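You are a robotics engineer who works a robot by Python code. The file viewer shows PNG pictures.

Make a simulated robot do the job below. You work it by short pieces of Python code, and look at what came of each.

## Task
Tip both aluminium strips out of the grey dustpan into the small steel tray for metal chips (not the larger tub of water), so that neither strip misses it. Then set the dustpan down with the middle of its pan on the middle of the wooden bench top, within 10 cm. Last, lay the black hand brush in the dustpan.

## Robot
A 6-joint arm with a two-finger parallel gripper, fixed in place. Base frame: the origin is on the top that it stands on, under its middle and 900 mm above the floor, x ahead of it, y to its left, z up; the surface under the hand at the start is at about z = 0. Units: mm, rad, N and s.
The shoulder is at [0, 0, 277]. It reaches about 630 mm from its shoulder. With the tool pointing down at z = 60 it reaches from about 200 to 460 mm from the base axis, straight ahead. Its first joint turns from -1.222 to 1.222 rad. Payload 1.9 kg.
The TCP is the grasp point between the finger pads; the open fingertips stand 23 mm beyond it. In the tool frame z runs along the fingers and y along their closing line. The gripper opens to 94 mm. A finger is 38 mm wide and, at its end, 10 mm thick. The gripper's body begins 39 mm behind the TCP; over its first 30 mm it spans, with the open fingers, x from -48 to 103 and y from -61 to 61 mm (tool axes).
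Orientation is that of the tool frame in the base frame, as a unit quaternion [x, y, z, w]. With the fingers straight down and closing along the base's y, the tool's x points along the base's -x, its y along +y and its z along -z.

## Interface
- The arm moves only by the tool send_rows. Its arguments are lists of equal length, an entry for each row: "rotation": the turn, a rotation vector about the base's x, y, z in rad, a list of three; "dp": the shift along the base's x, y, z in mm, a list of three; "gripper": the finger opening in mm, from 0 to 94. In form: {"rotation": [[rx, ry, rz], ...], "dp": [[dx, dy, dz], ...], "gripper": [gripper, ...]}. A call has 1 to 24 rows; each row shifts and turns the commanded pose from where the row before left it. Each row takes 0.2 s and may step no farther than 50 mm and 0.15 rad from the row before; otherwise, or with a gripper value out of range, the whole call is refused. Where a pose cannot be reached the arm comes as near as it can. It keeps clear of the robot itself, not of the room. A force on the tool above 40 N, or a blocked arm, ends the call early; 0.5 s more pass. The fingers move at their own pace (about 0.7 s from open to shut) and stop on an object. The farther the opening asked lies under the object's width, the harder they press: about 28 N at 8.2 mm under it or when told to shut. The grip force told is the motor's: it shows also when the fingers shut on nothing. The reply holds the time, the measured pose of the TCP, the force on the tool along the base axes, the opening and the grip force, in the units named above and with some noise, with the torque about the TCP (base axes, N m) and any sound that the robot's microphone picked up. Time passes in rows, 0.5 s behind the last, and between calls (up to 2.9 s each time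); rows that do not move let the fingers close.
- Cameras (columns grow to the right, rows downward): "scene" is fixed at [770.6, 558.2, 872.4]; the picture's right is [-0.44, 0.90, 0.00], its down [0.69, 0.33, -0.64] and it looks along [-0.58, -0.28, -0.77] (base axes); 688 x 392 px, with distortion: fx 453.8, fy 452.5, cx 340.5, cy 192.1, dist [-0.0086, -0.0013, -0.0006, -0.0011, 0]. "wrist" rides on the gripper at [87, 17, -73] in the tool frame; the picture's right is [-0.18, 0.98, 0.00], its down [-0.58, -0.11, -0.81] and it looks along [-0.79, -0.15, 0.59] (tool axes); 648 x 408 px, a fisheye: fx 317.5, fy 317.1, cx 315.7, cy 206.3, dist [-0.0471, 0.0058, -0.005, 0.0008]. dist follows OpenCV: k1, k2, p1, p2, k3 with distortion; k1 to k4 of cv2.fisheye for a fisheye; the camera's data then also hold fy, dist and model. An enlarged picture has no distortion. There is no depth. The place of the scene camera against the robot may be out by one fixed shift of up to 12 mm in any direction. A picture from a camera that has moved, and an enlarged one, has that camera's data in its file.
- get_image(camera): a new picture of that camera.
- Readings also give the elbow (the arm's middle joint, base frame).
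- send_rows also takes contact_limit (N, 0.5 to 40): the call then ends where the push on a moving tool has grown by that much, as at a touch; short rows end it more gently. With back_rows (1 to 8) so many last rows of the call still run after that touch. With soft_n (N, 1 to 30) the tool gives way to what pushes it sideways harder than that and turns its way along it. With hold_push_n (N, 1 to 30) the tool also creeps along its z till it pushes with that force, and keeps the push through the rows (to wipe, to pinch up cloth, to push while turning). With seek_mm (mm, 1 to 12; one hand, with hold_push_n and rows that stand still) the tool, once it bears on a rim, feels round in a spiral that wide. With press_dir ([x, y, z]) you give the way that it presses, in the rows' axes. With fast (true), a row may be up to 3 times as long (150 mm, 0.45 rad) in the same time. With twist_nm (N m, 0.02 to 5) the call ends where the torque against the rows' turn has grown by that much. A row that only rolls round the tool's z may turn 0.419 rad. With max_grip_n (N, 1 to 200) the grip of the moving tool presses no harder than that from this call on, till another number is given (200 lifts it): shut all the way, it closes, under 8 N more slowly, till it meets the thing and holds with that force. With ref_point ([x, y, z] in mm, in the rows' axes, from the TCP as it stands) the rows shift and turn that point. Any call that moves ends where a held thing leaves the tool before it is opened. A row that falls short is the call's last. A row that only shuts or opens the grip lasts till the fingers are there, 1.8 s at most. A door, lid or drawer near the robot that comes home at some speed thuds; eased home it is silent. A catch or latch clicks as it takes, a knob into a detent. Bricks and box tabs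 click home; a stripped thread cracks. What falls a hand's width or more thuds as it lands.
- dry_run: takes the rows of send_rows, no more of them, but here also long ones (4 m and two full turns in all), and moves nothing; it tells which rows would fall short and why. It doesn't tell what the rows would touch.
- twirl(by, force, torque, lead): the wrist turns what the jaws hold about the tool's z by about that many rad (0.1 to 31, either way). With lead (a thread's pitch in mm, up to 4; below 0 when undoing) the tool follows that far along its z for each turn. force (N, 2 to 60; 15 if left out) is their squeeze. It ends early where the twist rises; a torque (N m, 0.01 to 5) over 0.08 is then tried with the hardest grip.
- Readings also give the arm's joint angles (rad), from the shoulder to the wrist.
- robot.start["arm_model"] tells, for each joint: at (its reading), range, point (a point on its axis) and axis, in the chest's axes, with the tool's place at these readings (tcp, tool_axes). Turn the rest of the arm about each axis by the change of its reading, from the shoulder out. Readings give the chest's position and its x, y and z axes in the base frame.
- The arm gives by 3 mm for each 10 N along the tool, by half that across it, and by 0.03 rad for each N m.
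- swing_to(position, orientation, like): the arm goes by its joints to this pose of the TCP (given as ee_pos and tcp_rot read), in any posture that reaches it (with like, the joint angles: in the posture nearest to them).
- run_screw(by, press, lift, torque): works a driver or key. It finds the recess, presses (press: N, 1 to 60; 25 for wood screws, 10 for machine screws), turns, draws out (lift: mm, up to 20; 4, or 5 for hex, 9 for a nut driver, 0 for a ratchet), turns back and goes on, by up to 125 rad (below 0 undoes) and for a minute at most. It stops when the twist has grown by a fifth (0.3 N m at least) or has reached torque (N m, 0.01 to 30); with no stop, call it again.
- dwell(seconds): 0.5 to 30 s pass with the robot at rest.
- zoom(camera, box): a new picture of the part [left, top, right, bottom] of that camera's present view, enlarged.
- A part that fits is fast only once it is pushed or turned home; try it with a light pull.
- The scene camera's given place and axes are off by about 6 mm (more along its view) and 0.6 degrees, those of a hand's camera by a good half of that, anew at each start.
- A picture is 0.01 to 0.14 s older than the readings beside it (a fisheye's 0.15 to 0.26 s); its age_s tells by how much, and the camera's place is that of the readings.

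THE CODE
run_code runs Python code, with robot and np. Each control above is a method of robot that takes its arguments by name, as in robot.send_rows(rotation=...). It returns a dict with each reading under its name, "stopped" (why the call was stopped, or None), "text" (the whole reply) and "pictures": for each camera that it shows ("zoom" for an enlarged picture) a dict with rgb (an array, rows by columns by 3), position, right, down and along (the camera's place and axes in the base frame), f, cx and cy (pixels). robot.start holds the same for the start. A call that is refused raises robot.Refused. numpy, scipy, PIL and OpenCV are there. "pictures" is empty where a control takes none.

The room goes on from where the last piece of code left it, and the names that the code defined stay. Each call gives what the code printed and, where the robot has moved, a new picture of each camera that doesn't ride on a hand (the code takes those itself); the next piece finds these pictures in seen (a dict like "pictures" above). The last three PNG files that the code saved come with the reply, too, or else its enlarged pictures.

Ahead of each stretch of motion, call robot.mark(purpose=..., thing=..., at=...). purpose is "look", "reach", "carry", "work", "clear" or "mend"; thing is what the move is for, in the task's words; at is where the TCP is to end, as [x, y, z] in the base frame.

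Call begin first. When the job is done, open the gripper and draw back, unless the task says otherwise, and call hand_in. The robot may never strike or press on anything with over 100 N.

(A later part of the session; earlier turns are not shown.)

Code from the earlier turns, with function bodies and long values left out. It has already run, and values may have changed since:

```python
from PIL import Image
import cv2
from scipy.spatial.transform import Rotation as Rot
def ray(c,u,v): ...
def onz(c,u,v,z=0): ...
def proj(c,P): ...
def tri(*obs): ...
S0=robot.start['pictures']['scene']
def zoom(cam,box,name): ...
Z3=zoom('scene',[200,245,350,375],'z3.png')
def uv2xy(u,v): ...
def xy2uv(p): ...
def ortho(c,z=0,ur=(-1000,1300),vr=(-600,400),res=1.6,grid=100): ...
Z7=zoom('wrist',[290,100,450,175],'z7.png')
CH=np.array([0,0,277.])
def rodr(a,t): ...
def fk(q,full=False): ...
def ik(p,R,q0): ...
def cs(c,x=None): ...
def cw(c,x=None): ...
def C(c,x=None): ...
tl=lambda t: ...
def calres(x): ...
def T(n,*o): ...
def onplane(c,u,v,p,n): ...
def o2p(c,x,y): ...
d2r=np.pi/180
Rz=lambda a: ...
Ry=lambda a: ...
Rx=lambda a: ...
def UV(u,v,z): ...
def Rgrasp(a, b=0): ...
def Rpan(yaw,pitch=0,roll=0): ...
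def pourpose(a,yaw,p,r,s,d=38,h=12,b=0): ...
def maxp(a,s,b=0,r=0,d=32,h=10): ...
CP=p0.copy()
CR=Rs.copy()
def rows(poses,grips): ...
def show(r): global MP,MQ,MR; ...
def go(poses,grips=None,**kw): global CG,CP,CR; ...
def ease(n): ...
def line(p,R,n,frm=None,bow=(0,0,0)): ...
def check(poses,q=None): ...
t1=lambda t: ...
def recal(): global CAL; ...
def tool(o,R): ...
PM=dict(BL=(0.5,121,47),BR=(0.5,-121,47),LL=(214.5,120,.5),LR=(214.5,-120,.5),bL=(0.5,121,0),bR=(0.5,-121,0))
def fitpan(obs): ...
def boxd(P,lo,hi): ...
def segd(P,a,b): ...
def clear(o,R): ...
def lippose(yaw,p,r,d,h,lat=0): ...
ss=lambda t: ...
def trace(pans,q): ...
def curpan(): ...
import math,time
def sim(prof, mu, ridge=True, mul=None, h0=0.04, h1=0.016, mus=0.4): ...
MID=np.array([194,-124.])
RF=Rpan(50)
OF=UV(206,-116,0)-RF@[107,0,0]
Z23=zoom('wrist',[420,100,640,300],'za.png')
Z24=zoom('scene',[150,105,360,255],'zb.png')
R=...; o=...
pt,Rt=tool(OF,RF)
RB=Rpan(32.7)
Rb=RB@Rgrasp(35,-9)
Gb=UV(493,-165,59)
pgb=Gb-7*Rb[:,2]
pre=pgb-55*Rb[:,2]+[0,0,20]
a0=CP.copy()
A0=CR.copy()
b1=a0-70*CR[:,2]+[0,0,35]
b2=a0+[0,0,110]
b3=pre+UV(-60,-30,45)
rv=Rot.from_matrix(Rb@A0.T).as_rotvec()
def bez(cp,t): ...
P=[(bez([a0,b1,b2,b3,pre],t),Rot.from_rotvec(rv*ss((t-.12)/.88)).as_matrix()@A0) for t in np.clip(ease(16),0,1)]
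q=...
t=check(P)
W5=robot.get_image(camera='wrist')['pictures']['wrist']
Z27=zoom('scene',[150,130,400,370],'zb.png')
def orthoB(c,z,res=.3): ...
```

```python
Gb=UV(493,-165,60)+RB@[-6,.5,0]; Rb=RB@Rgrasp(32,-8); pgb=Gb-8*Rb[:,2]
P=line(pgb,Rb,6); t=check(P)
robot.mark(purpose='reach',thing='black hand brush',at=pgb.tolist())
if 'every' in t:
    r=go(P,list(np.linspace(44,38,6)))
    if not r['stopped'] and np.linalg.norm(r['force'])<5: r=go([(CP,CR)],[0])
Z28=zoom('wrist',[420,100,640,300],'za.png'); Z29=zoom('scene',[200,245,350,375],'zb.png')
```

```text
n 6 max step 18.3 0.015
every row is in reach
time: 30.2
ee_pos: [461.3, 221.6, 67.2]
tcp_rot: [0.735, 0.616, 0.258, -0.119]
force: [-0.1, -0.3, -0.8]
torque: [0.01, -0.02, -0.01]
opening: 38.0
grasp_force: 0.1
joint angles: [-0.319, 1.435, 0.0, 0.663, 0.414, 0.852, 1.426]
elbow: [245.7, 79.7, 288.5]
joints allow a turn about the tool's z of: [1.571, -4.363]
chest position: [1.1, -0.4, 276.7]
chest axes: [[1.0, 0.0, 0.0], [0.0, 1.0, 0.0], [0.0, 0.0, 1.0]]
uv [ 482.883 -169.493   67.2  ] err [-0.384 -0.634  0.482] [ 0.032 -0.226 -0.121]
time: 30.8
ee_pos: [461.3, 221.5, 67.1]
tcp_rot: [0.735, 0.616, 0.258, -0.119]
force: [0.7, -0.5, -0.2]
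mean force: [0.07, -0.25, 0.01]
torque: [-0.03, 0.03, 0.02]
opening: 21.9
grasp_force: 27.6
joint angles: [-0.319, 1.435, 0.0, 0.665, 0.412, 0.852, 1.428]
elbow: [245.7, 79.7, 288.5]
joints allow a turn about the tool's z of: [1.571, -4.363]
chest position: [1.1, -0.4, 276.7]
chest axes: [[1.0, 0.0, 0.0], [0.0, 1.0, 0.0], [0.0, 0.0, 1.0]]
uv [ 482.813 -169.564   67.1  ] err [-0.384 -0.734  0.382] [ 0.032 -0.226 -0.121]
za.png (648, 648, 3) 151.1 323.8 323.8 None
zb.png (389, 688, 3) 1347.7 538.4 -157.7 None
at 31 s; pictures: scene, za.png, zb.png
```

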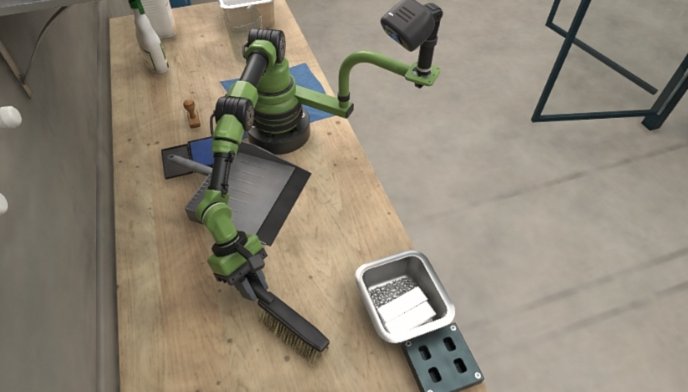

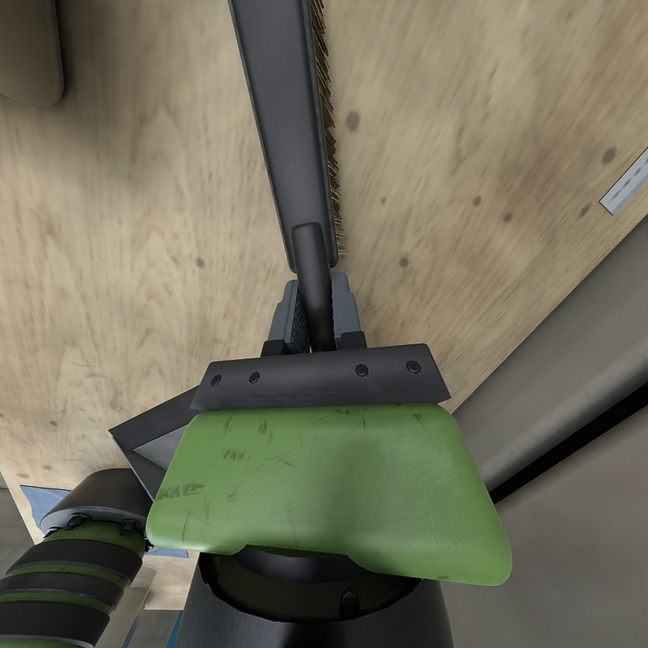

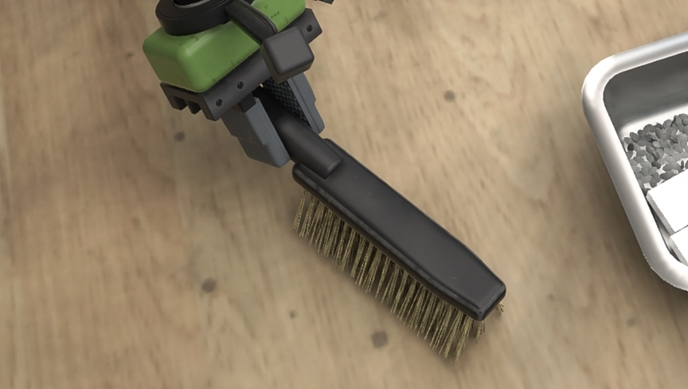

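```python
for k,a in dict(LL=(403,69),LR=(337,187),BL=(282,17)).items(): print(k,RF.T@(onz(C(Z27),*a,PM[k][2])-OF))
RBf=RF@Rz(61); Rtf=RBf@Rgrasp(32,0); Gf=OF+RF@[52.4,-70.3,63]; pf=Gf-8*Rtf[:,2]
a0=CP.copy();A0=CR.copy(); e0=pf+[0,0,28]; rv=Rot.from_matrix(Rtf@A0.T).as_rotvec()
P=[(bez([a0,a0+UV(-12,4,105),(a0+e0)/2+[0,0,85],e0+[0,0,85],e0],t),Rot.from_rotvec(rv*ss((t-.05)/.88)).as_matrix()@A0) for t in np.clip(ease(16),0,1)]
bp=np.array([(x,y,0) for x in (29,110,189) for y in(-20,20)],float)
q=MQ
for p,R_ in P:
    q,e=ik(p,R_,q); Rq=R_@Rgrasp(32).T; B=(p+8*R_[:,2])+(bp-[0,0,60])@Rq.T; B=(B-OF)@RF
    print(xy2uv(p).round(0),q.round(2),round(e,1),B[0].round(0),B[-1].round(0))
t=check(P)
```

```text
LL [212.347 125.056   0.5  ]
LR [ 214.13 -116.41    0.5 ]
BL [  1.619 121.343  47.   ]
[ 483. -169.   74.] [-0.32  1.41  0.69  0.41  0.85  1.43] 0.0 [ 267. -284.   10.] [ 432. -293.    5.]
[ 478. -169.   90.] [-0.31  1.33  0.79  0.43  0.84  1.41] 0.0 [ 265. -280.   27.] [ 429. -290.   21.]
[ 467. -170.  113.] [-0.3   1.22  0.91  0.45  0.85  1.34] 0.0 [ 258. -271.   49.] [ 422. -275.   43.]
[ 450. -172.  130.] [-0.26  1.15  1.    0.44  0.92  1.21] 0.0 [ 248. -257.   66.] [ 412. -247.   60.]
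[ 429. -175.  143.] [-0.22  1.09  1.06  0.4   1.03  1.05] 0.0 [ 236. -239.   78.] [ 398. -210.   71.]
[ 405. -179.  152.] [-0.18  1.05  1.1   0.34  1.17  0.87] 0.0 [ 221. -217.   87.] [ 377. -166.   80.]
[ 379. -183.  158.] [-0.13  1.02  1.12  0.24  1.31  0.68] 0.0 [ 204. -193.   93.] [ 350. -117.   86.]
[ 352. -187.  162.] [-0.09  1.01  1.13  0.13  1.45  0.48] 0.0 [ 185. -168.   96.] [316. -68.  89.]
[ 325. -192.  162.] [-0.06  1.    1.15  0.02  1.56  0.29] 0.0 [ 165. -142.   96.] [278. -22.  90.]
[ 299. -196.  160.] [-0.03  0.99  1.18 -0.09  1.64  0.12] 0.0 [ 144. -117.   93.] [237.  19.  89.]
[ 275. -199.  155.] [-0.    0.98  1.23 -0.18  1.67 -0.02] 0.0 [125. -96.  88.] [198.  52.  85.]
[ 255. -203.  146.] [ 0.02  0.99  1.28 -0.24  1.65 -0.12] 0.0 [107. -77.  79.] [164.  78.  78.]
[ 239. -205.  134.] [ 0.04  1.    1.33 -0.26  1.6  -0.18] 0.0 [ 94. -64.  67.] [140.  94.  67.]
[ 229. -207.  117.] [ 0.05  1.03  1.36 -0.25  1.53 -0.19] 0.0 [ 86. -57.  50.] [129. 103.  50.]
[ 226. -207.  103.] [ 0.06  1.06  1.36 -0.23  1.49 -0.18] 0.0 [ 84. -55.  37.] [127. 105.  37.]
[ 226. -207.   98.] [ 0.06  1.08  1.36 -0.23  1.47 -0.18] 0.0 [ 84. -55.  31.] [127. 105.  31.]
n 16 max step 27.7 0.17
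every row is in reach
at 31 s; pictures: scene
```

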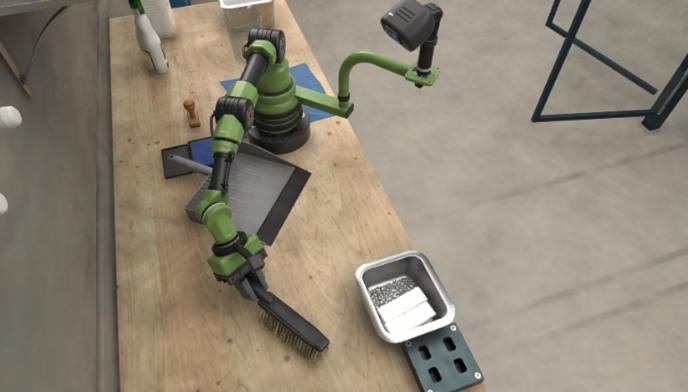

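```python
P=[(bez([a0,a0+UV(-12,4,105),(a0+e0)/2+[0,0,75],e0+[0,0,75],e0],t),Rot.from_rotvec(rv*ss((t-.05)/.88)).as_matrix()@A0) for t in np.clip(ease(19),0,1)]
t=check(P)
robot.mark(purpose='carry',thing='black hand brush',at=pf.tolist())
if 'every' in t: r=go(P)
Z30=zoom('wrist',[420,100,640,300],'za.png'); Z31=zoom('scene',[150,105,360,255],'zb.png')
```

```text
n 19 max step 22.7 0.14
every row is in reach
time: 35.5
ee_pos: [306.2, 12.5, 97.9]
tcp_rot: [0.2, 0.941, 0.059, -0.266]
force: [0.1, 0.8, -2.9]
torque: [-0.06, -0.22, 0.01]
opening: 21.9
grasp_force: 27.6
joint angles: [0.059, 1.07, 0.0, 1.372, -0.218, 1.457, -0.182]
elbow: [234.3, -10.7, 378.1]
joints allow a turn about the tool's z of: [3.142, -2.793]
chest position: [1.1, -0.4, 276.7]
chest axes: [[1.0, 0.0, 0.0], [0.0, 1.0, 0.0], [0.0, 0.0, 1.0]]
uv [ 225.355 -207.677   97.9  ] err [-0.152 -1.15   0.116] [ 0.09  -0.45  -0.074]
za.png (648, 648, 3) 151.1 323.8 323.8 None
zb.png (389, 688, 3) 1171.4 564.7 225.3 None
at 36 s; pictures: scene, za.png, zb.png
```

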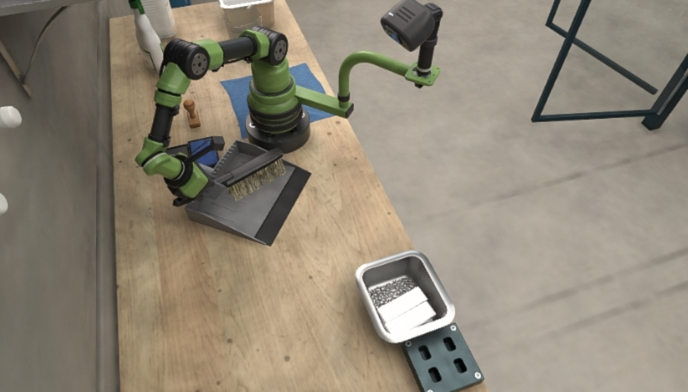

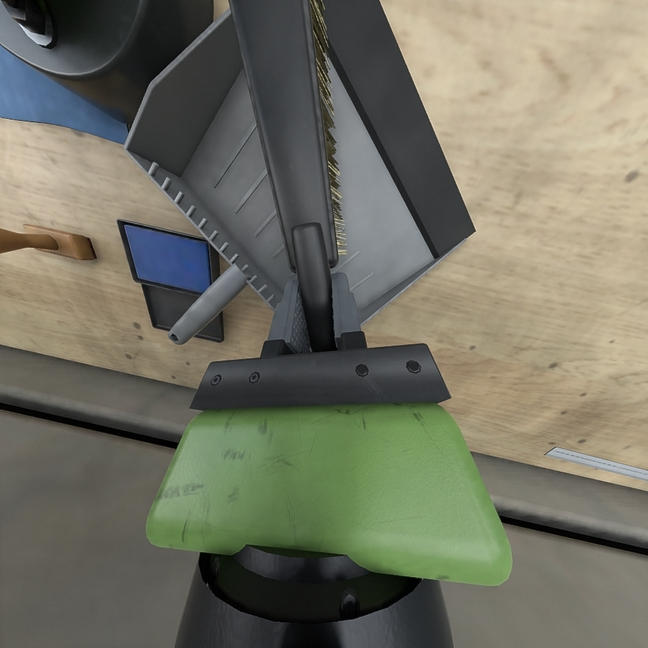

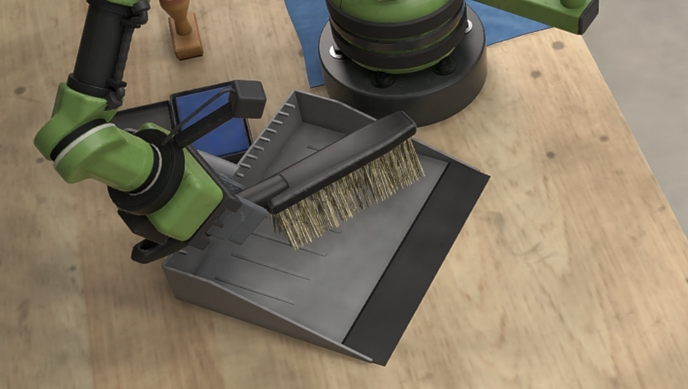

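```python
P=line(pf+[0,0,6],Rtf,4)+[(pf+[0,0,z],Rtf) for z in (4,2,0,-1.5,-3,-4.5)]
robot.mark(purpose='carry',thing='black hand brush',at=pf.tolist())
r=go(P,contact_limit=4); print(pf)
Z32=zoom('wrist',[420,100,640,300],'za.png'); Z33=zoom('scene',[150,105,360,255],'zb.png')
```

```text
STOPPED stopped in row 10: the force on the tool changed by as much as was asked; the commanded pose now lies on the row's line, as far along as the tool got
time: 38.2
ee_pos: [306.1, 13.8, 70.4]
tcp_rot: [0.199, 0.94, 0.059, -0.272]
force: [-0.2, -0.2, -2.1]
torque: [-0.01, -0.07, -0.02]
opening: 21.9
grasp_force: 28.1
joint angles: [0.061, 1.159, 0.0, 1.33, -0.195, 1.41, -0.175]
elbow: [247.9, -14.7, 359.3]
joints allow a turn about the tool's z of: [3.142, -2.793]
chest position: [1.1, -0.4, 276.7]
chest axes: [[1.0, 0.0, 0.0], [0.0, 1.0, 0.0], [0.0, 0.0, 1.0]]
stopped in row 10: the force on the tool changed by as much as was asked; the commanded pose now lies on the row's line, as far along as the tool got
uv [ 226.203 -206.687   70.4  ] err [0. 0. 0.] [0. 0. 0.]
[306.352  13.65   69.784]
za.png (648, 648, 3) 151.1 323.8 323.8 None
zb.png (389, 688, 3) 1171.4 564.7 225.3 None
at 38 s; pictures: scene, za.png, zb.png
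```

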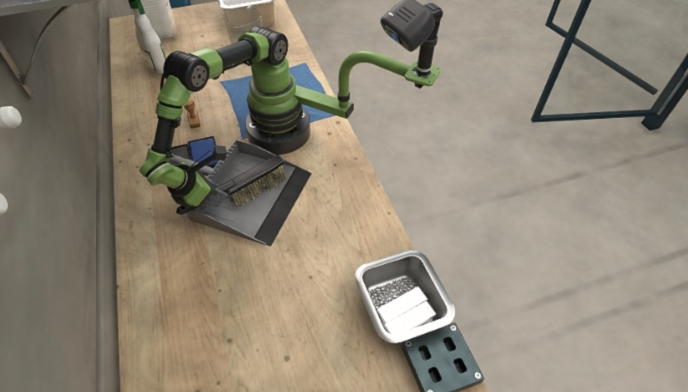

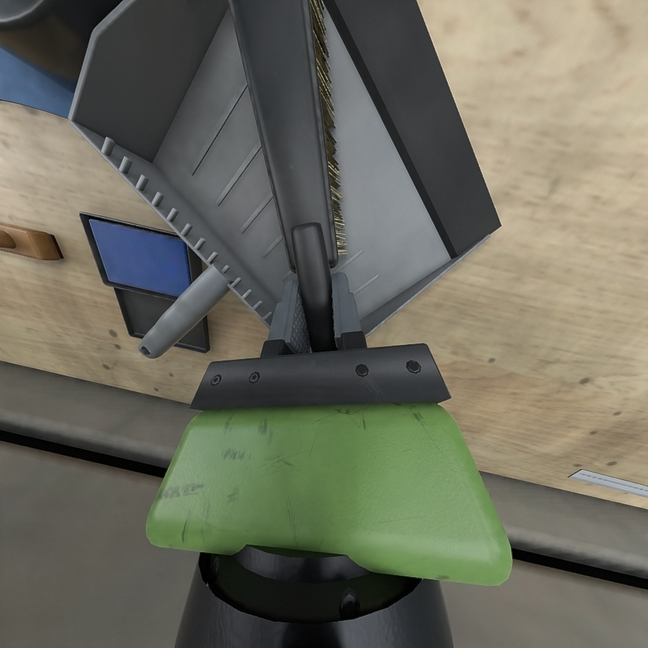

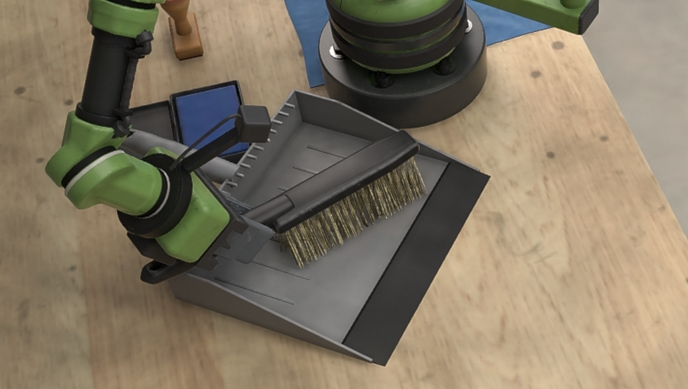

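```python
a0=CP.copy();A0=CR.copy(); e0=a0+UV(0,-45,150)
P=[(bez([a0,a0+[0,0,80],e0],t),A0) for t in np.clip(ease(9),0,1)]; t=check(P)
robot.mark(purpose='clear',thing='black hand brush',at=e0.tolist())
r=go([(a0,A0)]+P,[34,34,34,34,46,62,78,94,94,94])
Z34=zoom('scene',[150,115,340,255],'za.png'); Z35=zoom('scene',[335,235,495,365],'zb.png'); Z36=zoom('wrist',[420,100,640,300],'zc.png')
```

```text
n 9 max step 24.1 0.0
every row is in reach
time: 40.9
ee_pos: [339.1, -18.7, 221.1]
tcp_rot: [0.201, 0.941, 0.06, -0.267]
force: [0.2, -1.0, 0.6]
torque: [0.01, -0.04, -0.02]
opening: 93.6
grasp_force: 0.0
joint angles: [0.131, 0.946, 0.0, 0.969, -0.616, 2.196, -0.499]
elbow: [221.3, -30.9, 407.4]
joints allow a turn about the tool's z of: [3.491, -2.443]
chest position: [1.1, -0.4, 276.7]
chest axes: [[1.0, 0.0, 0.0], [0.0, 1.0, 0.0], [0.0, 0.0, 1.0]]
uv [ 226.557 -253.003  221.1  ] err [ 1.18 -0.68  0.7 ] [-0.075 -0.579 -0.257]
za.png (389, 688, 3) 1255.2 608.2 213.7 None
zb.png (389, 688, 3) 1345.1 122.1 -127.6 None
zc.png (648, 648, 3) 151.1 323.8 323.8 None
at 41 s; pictures: scene, za.png, zb.png, zc.png
```

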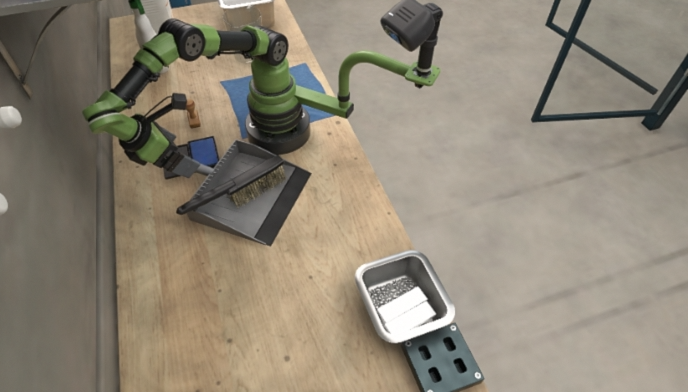

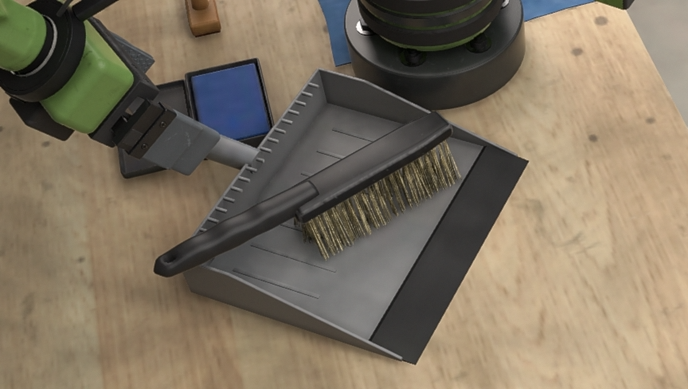

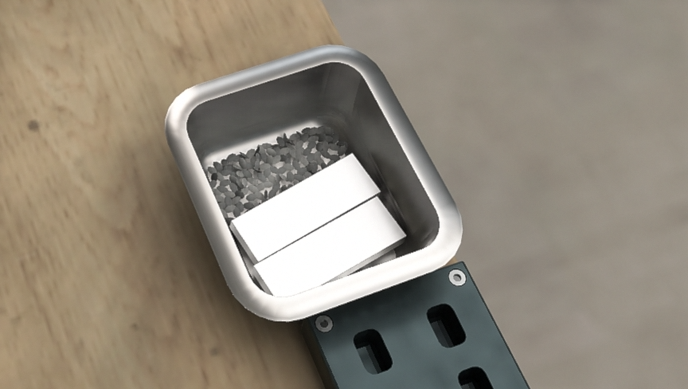

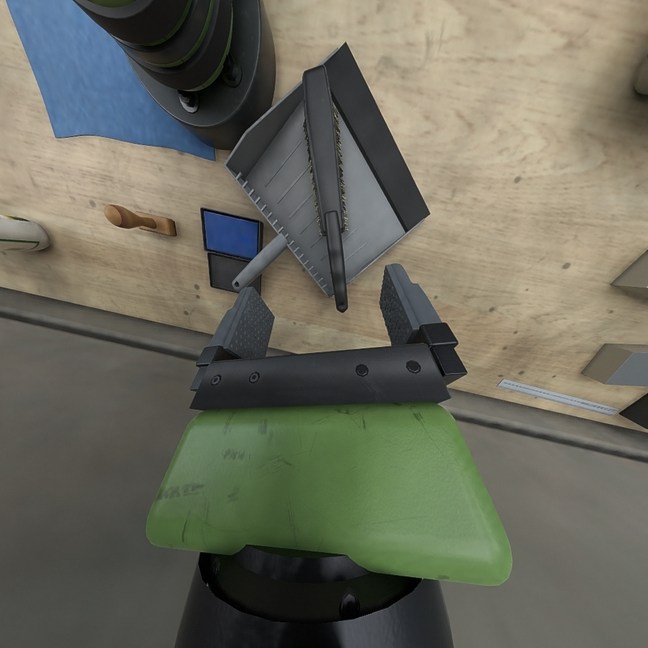

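```python
LL=T('LL',(Z34,529,160),(Z36,345,41)); LR=T('LR',(Z34,415,364),(Z36,429,213)); BL=T('BL',(Z34,319,69),(Z36,225,164))
c=xy2uv((LR+BL)/2); print(c,'off the middle by',np.linalg.norm(c[:2]-MID))
S9=robot.get_image(camera='scene')['pictures']['scene']
Image.fromarray(cv2.resize(cv2.addWeighted(S0['rgb'],.5,S9['rgb'],.5,0),None,fx=2,fy=2,interpolation=cv2.INTER_CUBIC)).save('d.png')
```

```text
LL xyz [ 92.7 157.7  -0.5] uv [177.1  45.9  -0.5] [0.0, 0.0]
LR xyz [333.3 180.3  -2. ] uv [ 363.2 -108.2   -2. ] [0.8, 0.8]
BL xyz [114.8 -54.2  47.7] uv [  42.8 -119.5   47.7] [0.3, 0.3]
[ 203.024 -113.821   22.847] off the middle by 13.603725433811722
at 41 s; pictures: d.png
```

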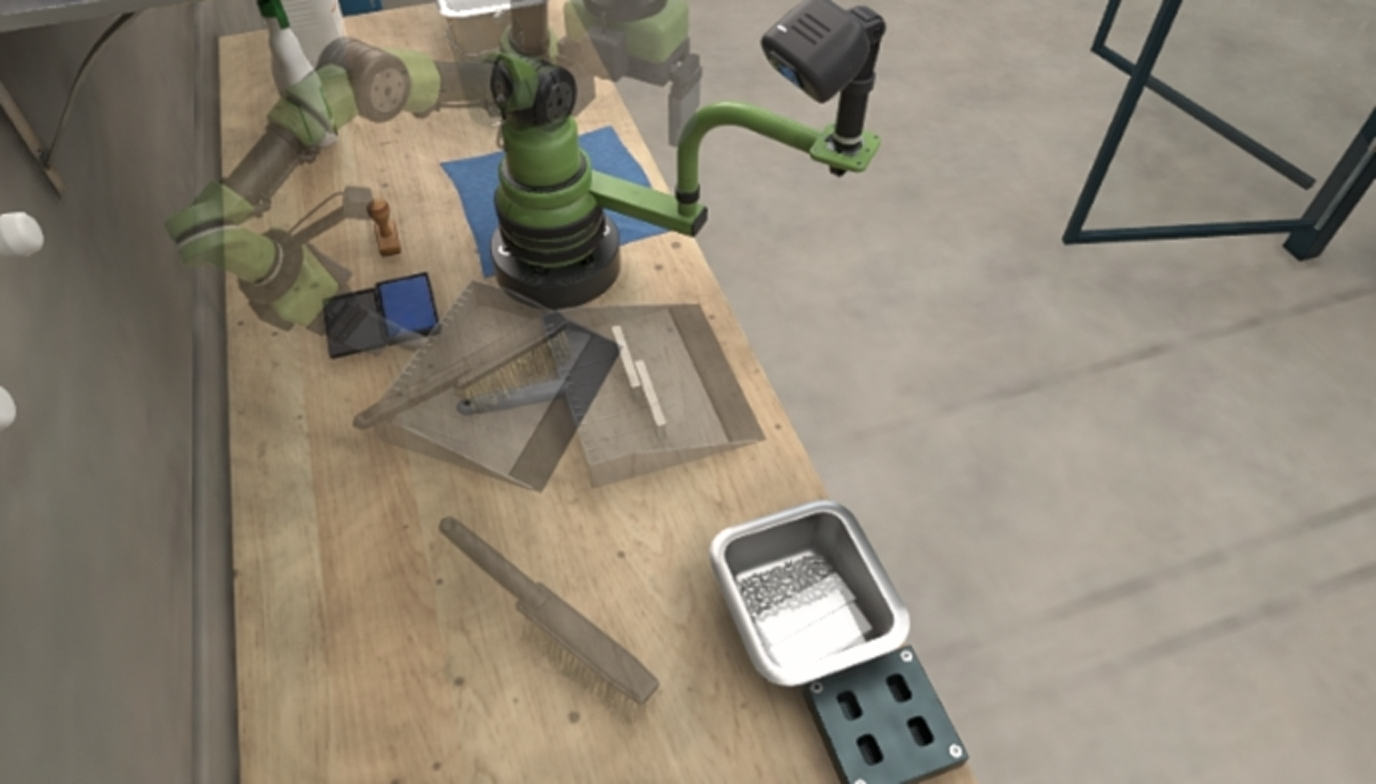

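Request:
hand_in()

```text
Handed in.
```

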